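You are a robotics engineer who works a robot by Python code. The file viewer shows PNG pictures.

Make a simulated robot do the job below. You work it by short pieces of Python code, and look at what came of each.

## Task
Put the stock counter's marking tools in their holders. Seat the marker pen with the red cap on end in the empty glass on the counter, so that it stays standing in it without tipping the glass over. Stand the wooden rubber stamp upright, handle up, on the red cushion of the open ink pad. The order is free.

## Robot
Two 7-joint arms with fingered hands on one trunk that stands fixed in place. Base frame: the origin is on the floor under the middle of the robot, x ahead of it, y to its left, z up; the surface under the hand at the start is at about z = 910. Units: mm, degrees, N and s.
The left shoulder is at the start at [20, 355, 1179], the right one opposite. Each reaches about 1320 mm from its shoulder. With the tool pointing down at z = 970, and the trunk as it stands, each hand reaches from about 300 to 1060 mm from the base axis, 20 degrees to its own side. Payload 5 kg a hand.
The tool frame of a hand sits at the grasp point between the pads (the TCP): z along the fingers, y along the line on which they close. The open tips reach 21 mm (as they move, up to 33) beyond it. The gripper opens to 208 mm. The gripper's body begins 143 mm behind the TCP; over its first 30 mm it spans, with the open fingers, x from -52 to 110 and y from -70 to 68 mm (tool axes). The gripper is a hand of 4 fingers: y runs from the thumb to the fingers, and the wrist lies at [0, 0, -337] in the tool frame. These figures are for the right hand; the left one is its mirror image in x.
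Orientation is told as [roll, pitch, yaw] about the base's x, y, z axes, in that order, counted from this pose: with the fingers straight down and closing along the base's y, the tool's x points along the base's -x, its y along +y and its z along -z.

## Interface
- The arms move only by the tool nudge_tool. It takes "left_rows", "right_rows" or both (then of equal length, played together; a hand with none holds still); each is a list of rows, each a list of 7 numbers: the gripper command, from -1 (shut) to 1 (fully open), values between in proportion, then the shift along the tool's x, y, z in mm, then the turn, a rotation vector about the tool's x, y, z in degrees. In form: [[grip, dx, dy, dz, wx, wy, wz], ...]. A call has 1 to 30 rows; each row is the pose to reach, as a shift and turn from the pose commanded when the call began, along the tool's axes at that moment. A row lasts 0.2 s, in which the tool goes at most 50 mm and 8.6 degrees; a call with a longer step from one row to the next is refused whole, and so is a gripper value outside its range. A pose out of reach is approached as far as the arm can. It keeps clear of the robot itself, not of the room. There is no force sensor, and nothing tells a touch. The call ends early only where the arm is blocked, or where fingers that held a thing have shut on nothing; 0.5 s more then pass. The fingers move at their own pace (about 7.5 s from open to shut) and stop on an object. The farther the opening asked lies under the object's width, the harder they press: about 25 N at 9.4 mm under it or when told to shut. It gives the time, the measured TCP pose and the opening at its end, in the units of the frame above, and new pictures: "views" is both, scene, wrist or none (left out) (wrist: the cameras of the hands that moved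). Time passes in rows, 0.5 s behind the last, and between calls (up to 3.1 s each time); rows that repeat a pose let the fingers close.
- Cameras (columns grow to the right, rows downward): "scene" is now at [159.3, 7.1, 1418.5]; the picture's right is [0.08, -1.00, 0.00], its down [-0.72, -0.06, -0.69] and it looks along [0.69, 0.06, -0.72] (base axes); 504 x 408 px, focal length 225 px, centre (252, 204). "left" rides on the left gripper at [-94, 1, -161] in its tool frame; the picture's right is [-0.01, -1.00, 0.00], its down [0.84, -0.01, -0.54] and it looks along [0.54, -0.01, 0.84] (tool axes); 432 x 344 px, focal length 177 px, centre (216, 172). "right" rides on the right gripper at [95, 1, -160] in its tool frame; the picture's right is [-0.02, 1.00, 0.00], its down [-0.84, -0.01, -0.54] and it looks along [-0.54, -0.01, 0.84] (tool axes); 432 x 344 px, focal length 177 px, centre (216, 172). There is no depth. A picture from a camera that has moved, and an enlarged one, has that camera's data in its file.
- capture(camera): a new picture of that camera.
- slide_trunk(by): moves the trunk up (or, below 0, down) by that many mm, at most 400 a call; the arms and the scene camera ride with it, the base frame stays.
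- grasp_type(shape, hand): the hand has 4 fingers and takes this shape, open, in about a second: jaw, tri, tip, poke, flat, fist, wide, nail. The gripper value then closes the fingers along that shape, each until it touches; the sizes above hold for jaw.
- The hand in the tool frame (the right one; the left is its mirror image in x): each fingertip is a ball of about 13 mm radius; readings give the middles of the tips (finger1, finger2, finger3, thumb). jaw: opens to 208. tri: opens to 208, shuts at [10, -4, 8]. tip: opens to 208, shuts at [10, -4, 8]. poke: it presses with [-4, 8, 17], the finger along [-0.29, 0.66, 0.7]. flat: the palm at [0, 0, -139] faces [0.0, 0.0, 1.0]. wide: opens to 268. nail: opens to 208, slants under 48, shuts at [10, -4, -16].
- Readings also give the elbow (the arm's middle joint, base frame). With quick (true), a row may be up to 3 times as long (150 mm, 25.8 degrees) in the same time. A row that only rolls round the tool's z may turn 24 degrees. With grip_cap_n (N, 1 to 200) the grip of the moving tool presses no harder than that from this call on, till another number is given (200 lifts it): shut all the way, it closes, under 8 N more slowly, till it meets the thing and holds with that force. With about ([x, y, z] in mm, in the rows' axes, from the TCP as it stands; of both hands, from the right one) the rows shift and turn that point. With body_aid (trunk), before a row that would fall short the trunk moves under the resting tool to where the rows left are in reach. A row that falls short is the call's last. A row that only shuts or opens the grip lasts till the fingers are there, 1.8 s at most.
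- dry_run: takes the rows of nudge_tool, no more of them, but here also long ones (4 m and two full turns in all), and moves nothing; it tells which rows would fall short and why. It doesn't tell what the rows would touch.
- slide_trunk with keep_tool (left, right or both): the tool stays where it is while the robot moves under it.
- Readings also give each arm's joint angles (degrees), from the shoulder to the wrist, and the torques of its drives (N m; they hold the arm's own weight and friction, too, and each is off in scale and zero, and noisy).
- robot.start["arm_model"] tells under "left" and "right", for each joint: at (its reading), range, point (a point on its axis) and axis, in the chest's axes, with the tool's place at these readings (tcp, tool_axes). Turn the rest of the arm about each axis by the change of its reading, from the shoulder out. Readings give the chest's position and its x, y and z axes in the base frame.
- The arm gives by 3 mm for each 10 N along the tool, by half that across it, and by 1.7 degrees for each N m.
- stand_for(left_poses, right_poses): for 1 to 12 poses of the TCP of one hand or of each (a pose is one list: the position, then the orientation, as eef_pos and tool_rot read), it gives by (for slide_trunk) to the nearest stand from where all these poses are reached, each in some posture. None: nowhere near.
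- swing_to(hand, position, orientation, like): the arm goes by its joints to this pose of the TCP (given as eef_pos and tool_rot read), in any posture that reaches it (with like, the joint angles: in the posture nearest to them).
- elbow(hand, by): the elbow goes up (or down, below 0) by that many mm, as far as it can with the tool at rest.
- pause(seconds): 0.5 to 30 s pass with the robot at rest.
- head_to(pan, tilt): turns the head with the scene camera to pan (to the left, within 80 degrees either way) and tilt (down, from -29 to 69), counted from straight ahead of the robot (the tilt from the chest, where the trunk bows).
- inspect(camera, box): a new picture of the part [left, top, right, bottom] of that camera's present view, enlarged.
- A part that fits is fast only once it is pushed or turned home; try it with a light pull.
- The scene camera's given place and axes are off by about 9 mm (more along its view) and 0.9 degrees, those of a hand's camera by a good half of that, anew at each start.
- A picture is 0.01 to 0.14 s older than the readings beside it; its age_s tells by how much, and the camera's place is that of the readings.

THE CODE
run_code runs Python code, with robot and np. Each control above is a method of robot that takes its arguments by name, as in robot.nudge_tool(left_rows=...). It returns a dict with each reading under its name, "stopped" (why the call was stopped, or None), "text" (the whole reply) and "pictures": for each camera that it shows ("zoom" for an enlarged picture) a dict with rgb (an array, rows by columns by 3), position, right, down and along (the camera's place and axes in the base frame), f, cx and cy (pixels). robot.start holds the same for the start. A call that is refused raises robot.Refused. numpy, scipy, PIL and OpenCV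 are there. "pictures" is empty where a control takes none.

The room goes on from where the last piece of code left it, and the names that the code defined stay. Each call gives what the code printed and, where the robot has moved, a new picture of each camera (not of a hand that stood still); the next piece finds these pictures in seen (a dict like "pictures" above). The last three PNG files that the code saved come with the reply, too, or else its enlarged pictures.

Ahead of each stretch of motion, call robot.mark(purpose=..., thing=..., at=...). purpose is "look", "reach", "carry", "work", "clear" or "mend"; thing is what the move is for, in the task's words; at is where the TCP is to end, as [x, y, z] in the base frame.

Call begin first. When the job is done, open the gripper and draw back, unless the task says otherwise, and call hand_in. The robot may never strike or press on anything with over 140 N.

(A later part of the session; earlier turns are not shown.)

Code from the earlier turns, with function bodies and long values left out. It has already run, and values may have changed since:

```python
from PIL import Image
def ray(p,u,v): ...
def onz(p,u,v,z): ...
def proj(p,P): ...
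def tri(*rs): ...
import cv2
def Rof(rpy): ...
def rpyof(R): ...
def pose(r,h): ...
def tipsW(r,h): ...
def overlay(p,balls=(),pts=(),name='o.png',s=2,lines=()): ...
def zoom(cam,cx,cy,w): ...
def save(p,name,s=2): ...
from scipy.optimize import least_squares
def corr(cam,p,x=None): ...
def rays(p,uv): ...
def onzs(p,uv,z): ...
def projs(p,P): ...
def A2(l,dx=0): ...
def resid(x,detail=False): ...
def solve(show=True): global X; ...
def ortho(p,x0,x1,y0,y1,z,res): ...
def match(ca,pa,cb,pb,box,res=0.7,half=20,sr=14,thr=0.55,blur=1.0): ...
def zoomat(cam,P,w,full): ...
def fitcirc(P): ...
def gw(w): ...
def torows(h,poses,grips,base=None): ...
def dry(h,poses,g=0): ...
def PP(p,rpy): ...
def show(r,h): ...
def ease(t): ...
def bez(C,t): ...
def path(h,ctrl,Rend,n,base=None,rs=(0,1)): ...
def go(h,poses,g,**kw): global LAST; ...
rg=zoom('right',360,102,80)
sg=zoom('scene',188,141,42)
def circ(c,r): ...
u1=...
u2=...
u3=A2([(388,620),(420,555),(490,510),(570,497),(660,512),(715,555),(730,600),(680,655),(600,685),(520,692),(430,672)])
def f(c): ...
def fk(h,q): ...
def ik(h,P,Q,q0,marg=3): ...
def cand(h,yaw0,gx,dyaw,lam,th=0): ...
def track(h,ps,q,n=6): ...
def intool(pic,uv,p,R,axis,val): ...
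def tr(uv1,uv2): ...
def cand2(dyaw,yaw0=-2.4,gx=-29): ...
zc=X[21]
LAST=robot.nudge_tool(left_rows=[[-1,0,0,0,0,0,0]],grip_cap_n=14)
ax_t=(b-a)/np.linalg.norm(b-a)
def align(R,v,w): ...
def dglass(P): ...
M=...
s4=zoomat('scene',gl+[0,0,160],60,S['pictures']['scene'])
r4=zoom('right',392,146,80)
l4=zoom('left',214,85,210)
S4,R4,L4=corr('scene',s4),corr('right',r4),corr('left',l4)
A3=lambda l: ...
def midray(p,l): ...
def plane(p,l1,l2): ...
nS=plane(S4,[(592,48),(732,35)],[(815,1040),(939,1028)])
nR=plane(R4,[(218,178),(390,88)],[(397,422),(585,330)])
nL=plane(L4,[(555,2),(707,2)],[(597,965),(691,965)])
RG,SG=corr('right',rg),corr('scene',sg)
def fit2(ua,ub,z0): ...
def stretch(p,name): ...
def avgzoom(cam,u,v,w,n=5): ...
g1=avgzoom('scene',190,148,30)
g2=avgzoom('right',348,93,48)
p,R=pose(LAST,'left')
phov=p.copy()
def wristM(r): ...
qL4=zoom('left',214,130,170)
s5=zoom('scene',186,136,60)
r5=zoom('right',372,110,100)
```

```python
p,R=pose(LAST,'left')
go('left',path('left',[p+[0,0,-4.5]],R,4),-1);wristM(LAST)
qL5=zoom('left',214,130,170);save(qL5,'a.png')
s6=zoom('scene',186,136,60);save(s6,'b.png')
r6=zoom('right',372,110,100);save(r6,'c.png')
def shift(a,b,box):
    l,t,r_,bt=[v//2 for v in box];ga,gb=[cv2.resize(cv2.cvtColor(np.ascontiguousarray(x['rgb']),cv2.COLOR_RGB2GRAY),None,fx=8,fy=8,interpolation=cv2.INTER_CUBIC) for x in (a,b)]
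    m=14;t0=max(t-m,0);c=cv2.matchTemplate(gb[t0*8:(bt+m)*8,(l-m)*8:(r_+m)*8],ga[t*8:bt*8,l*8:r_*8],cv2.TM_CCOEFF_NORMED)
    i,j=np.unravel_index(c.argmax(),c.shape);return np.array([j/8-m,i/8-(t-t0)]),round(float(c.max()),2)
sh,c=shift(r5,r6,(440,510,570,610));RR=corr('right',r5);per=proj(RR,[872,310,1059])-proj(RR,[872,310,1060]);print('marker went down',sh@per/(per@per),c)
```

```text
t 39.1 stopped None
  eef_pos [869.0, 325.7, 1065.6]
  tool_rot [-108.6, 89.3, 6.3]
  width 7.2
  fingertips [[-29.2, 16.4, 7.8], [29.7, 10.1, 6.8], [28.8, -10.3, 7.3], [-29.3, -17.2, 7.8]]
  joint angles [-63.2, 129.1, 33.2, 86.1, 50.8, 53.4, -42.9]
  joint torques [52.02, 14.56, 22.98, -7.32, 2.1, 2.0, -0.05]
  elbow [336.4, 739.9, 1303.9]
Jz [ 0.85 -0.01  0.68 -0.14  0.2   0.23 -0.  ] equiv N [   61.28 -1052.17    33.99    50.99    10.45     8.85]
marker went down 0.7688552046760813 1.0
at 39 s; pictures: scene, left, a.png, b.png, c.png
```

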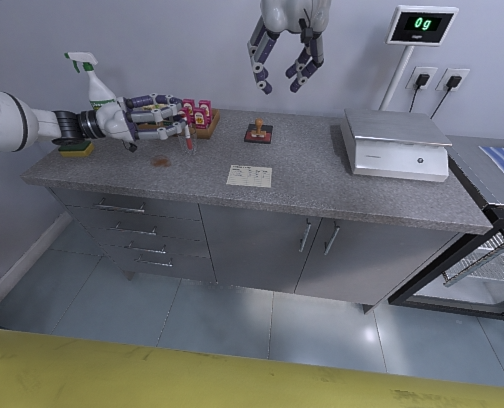

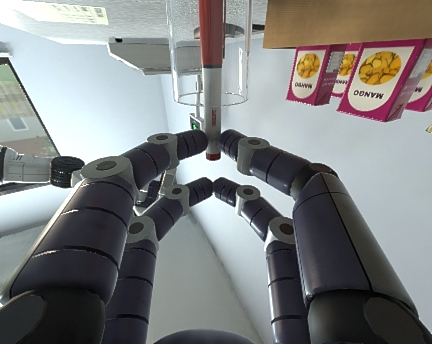

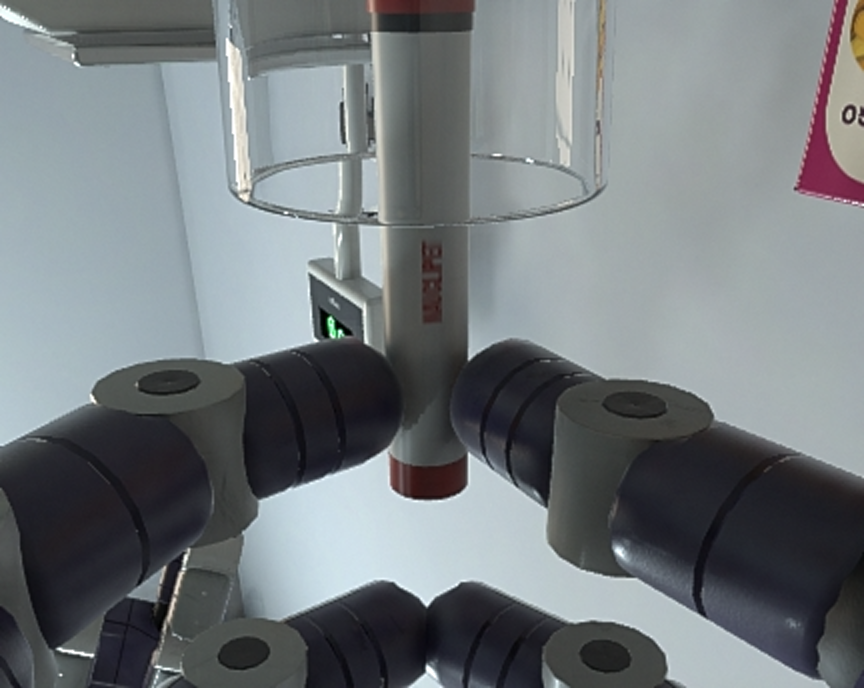

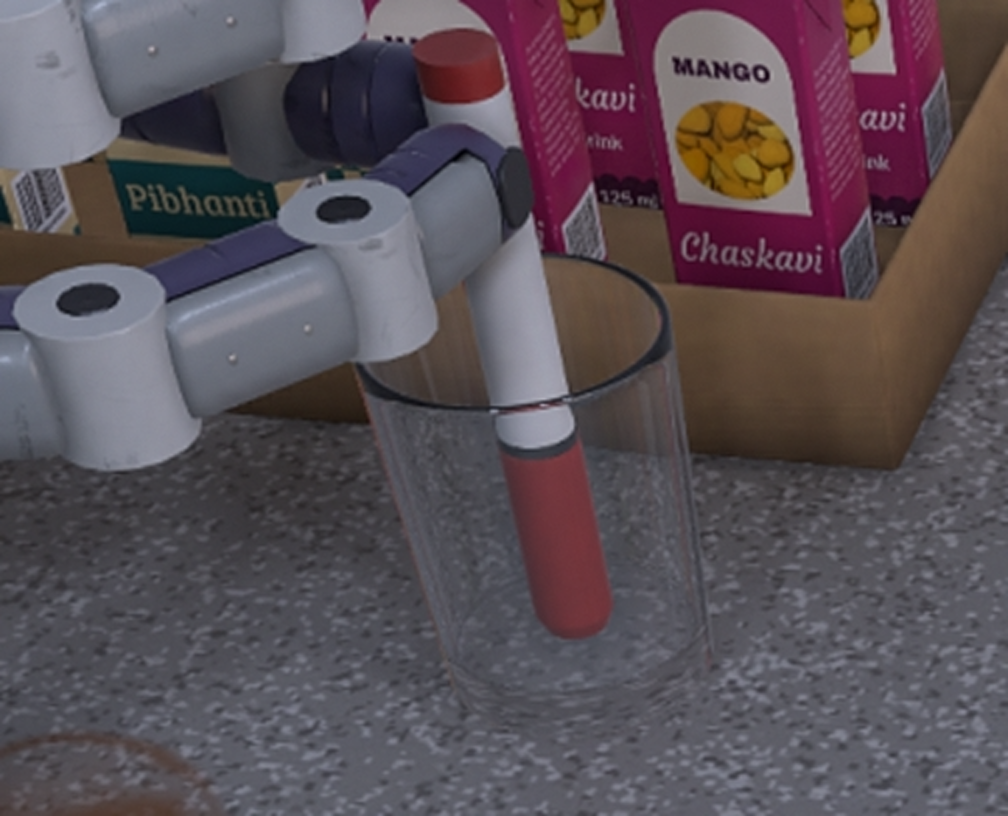

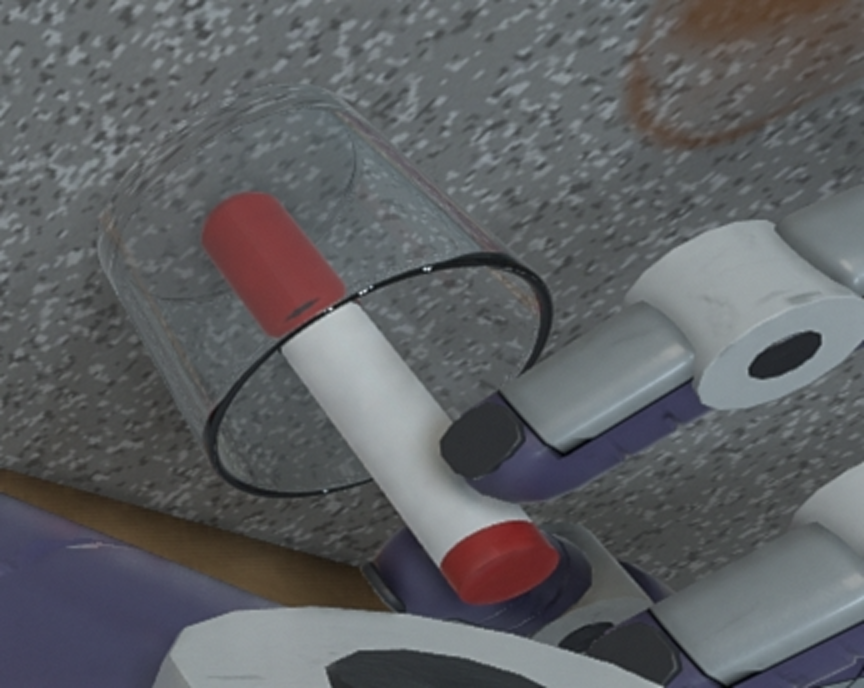

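```python
p,R=pose(LAST,'left')
endL=np.array([790,430,1170.])
robot.mark(purpose='clear',thing='marker pen with the red cap',at=list(endL))
up_=p+[-0.4,0.4,3.5]
go('left',[(up_,R),(up_,R)],[-1,gw(50)])
save(zoom('left',214,130,220),'a.png')
s7=zoom('scene',186,136,60);save(s7,'b.png')
r7=zoom('right',372,110,100);save(r7,'c.png')
```

```text
t 40.4 stopped None
  eef_pos [869.7, 326.3, 1066.6]
  tool_rot [-99.1, 89.2, 16.0]
  width 50.7
  fingertips [[-29.2, 36.9, 7.9], [29.1, 37.4, 8.3], [28.3, -37.1, 8.4], [-28.6, -37.3, 8.4]]
  joint angles [-62.9, 128.9, 33.1, 86.2, 50.7, 53.2, -42.7]
  joint torques [55.31, 15.49, 26.32, -8.31, 2.98, 3.15, -0.08]
  elbow [333.1, 738.2, 1304.8]
at 41 s; pictures: scene, left, a.png, b.png, c.png
```

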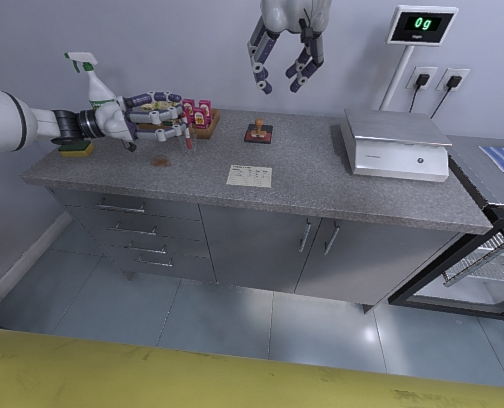

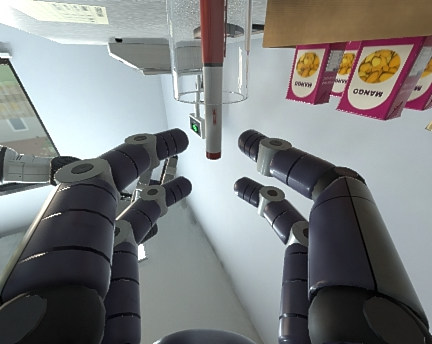

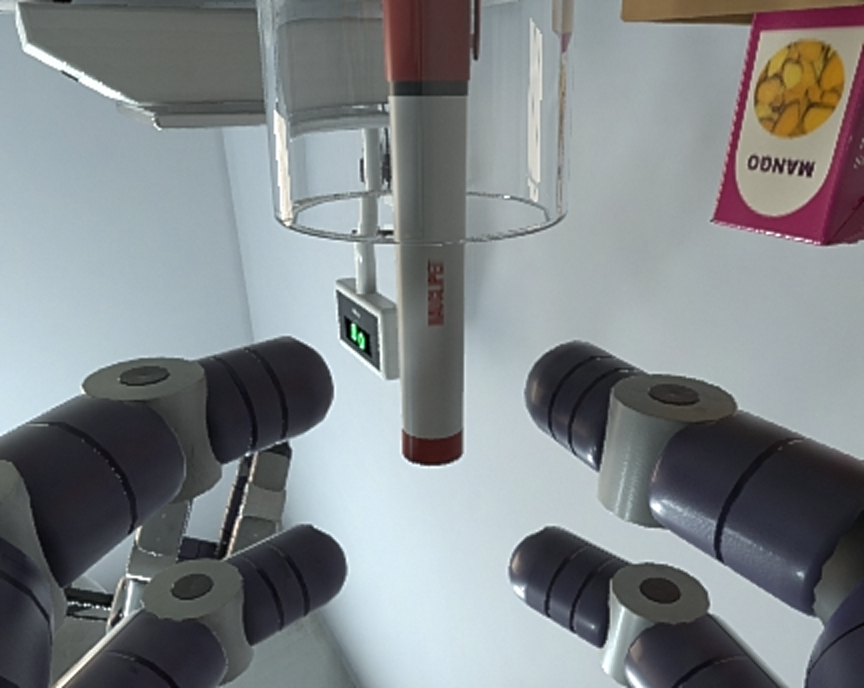

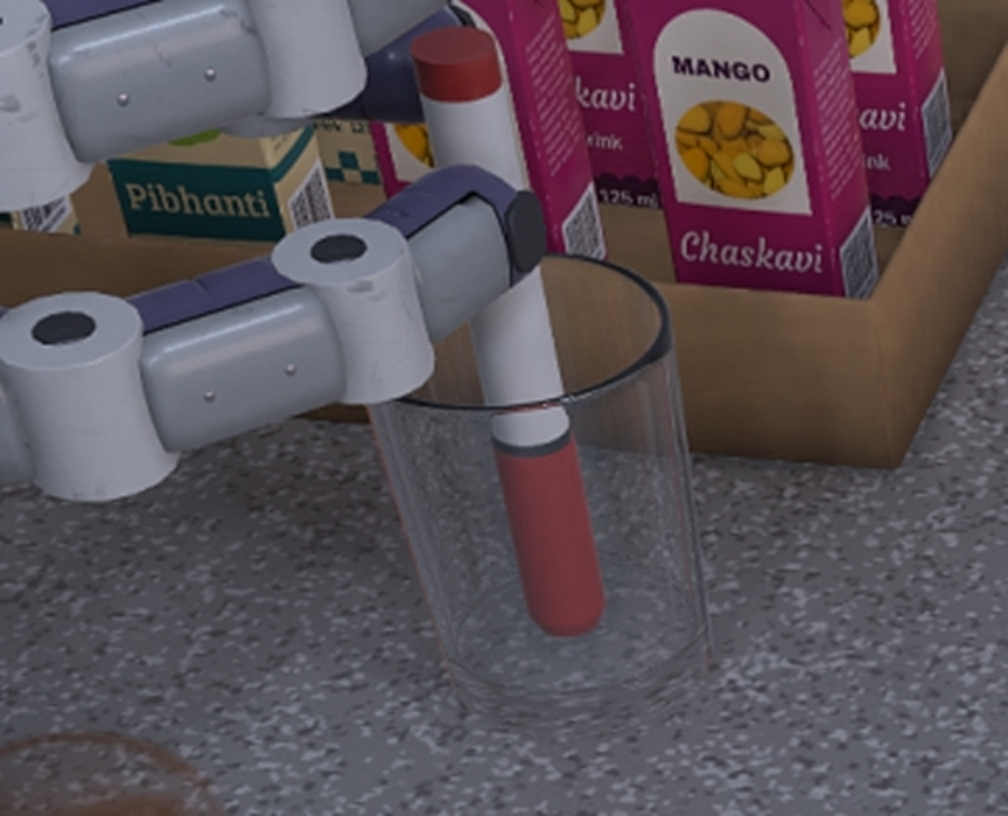

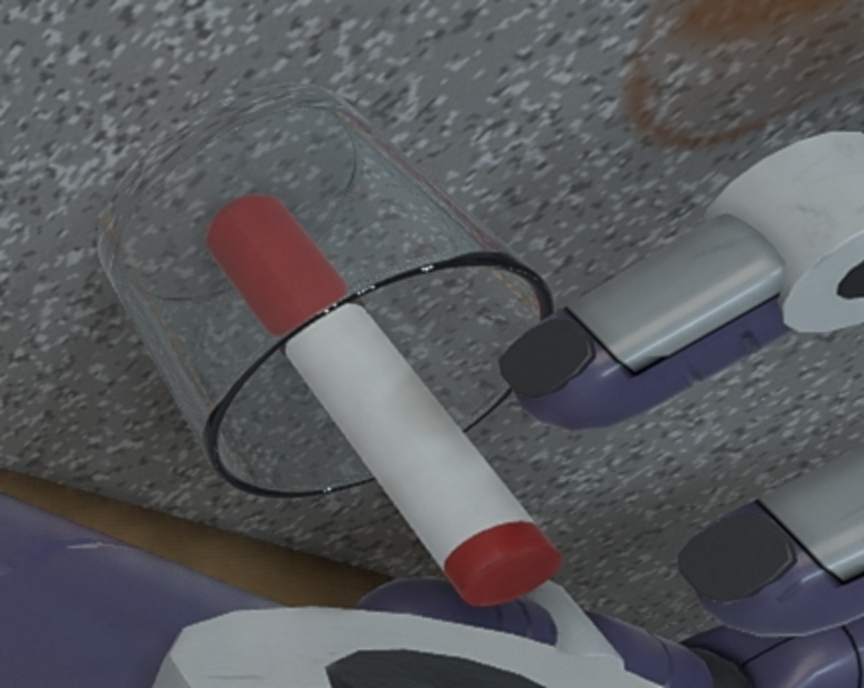

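```python
p,R=pose(LAST,'left')
ps=path('left',[p-R[:,2]*55+[0,0,55],endL],R,11)
d=robot.dry_run(left_rows=torows('left',ps,gw(100)))['text'];print(d)
if 'every row' in d:
    go('left',ps,gw(100))
save(robot.inspect(camera='scene',box=[140,90,290,210])['pictures']['zoom'],'a.png')
s8=zoom('scene',186,136,60);save(s8,'b.png')
r8=zoom('right',310,115,240);save(r8,'c.png')
```

```text
every row is in reach
left fingertips at the last pose, as now bent (base frame): [[759.0, 407.0, 1141.0], [757.0, 406.0, 1199.0], [825.0, 438.0, 1200.0], [827.0, 439.0, 1142.0]]
t 43.4 stopped None
  eef_pos [788.6, 428.9, 1170.9]
  tool_rot [-92.7, 89.2, 22.4]
  width 99.4
  fingertips [[-29.4, 63.0, 7.7], [29.8, 61.9, 8.5], [29.2, -61.8, 7.7], [-28.2, -62.6, 8.2]]
  joint angles [-41.5, 117.4, 21.6, 92.8, 37.9, 55.1, -29.2]
  joint torques [44.56, 30.81, 27.58, -8.79, 3.66, 2.27, 0.01]
  elbow [212.2, 802.7, 1340.2]
at 43 s; pictures: scene, left, a.png, b.png, c.png
```

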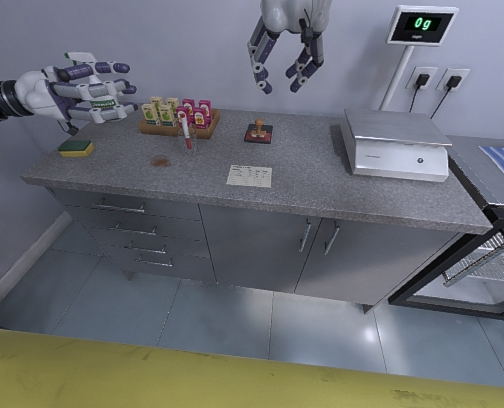

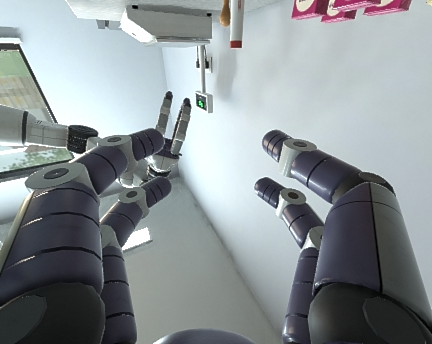

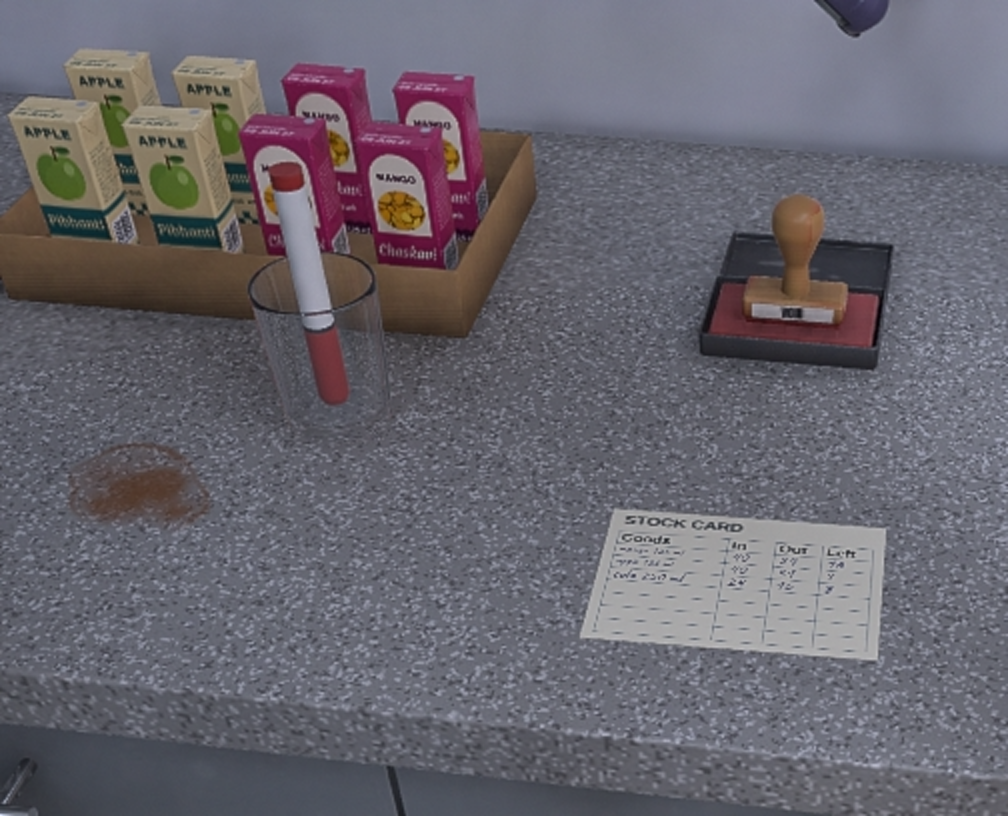

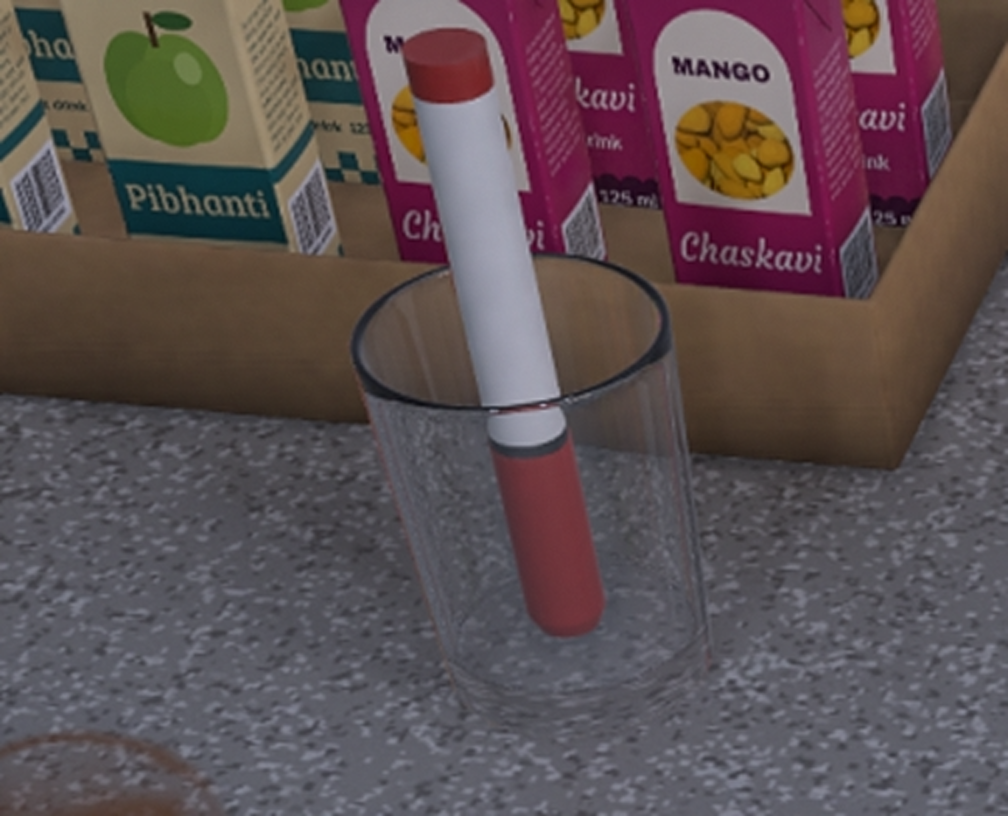

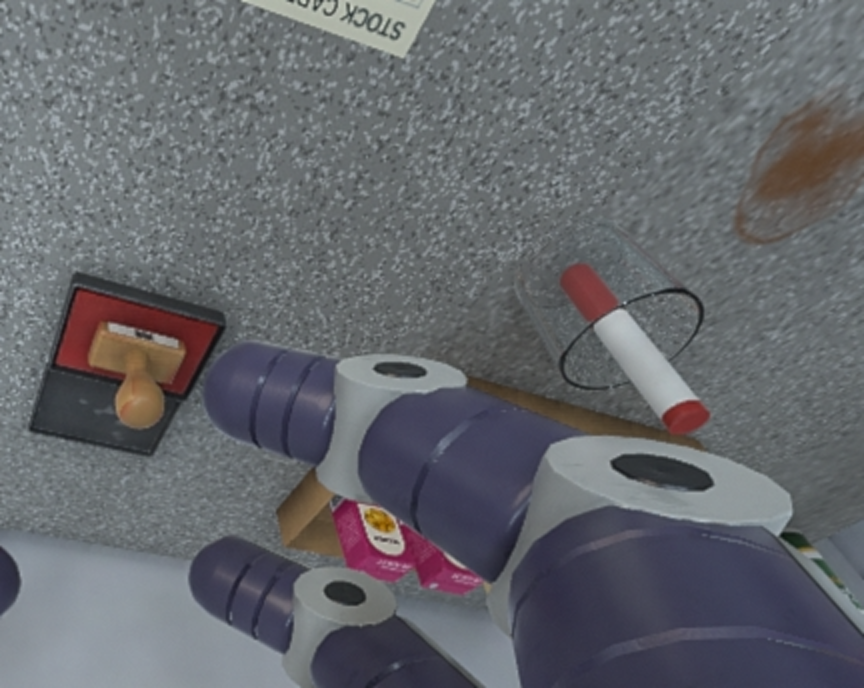

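```python
for t in (0.7,1.3):
    LAST=robot.pause(seconds=t);s9=zoom('scene',186,136,60);print(LAST['time_s'],shift(s8,s9,(404,30,494,104)))
save(s9,'a.png')
```

```text
44.1 (array([ 0.1, -0.2]), 1.0)
45.4 (array([ 0.1, -0.1]), 1.0)
at 45 s; pictures: scene, left, a.png
```

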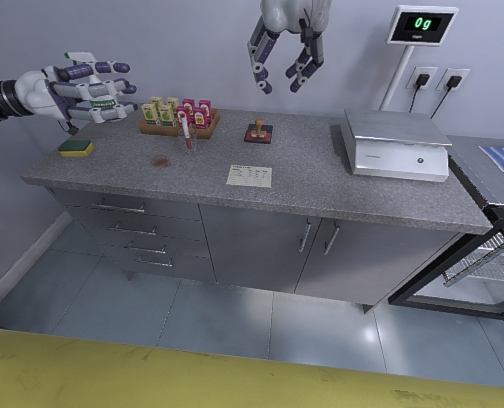

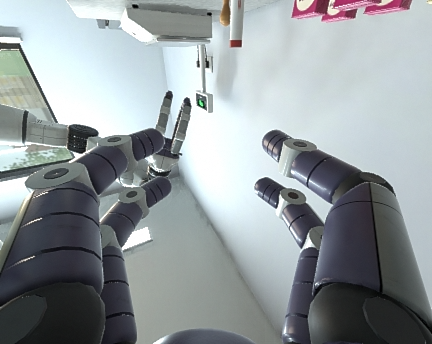

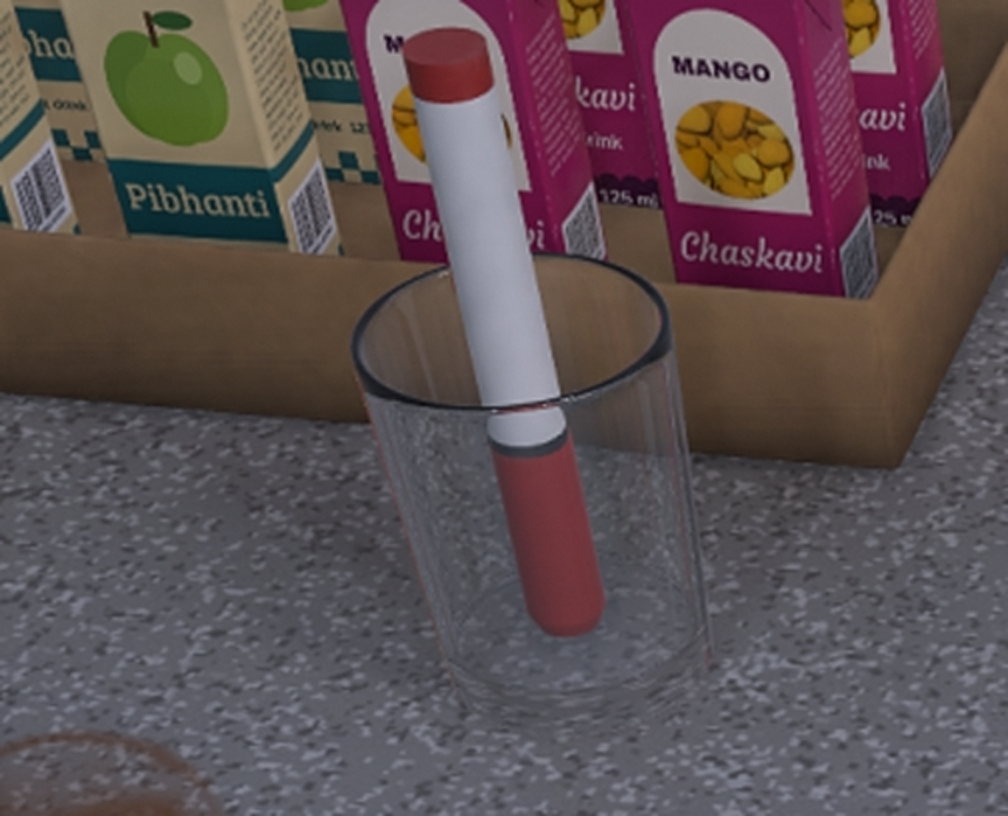

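Request:
hand_in()

```text
Handed in.
```

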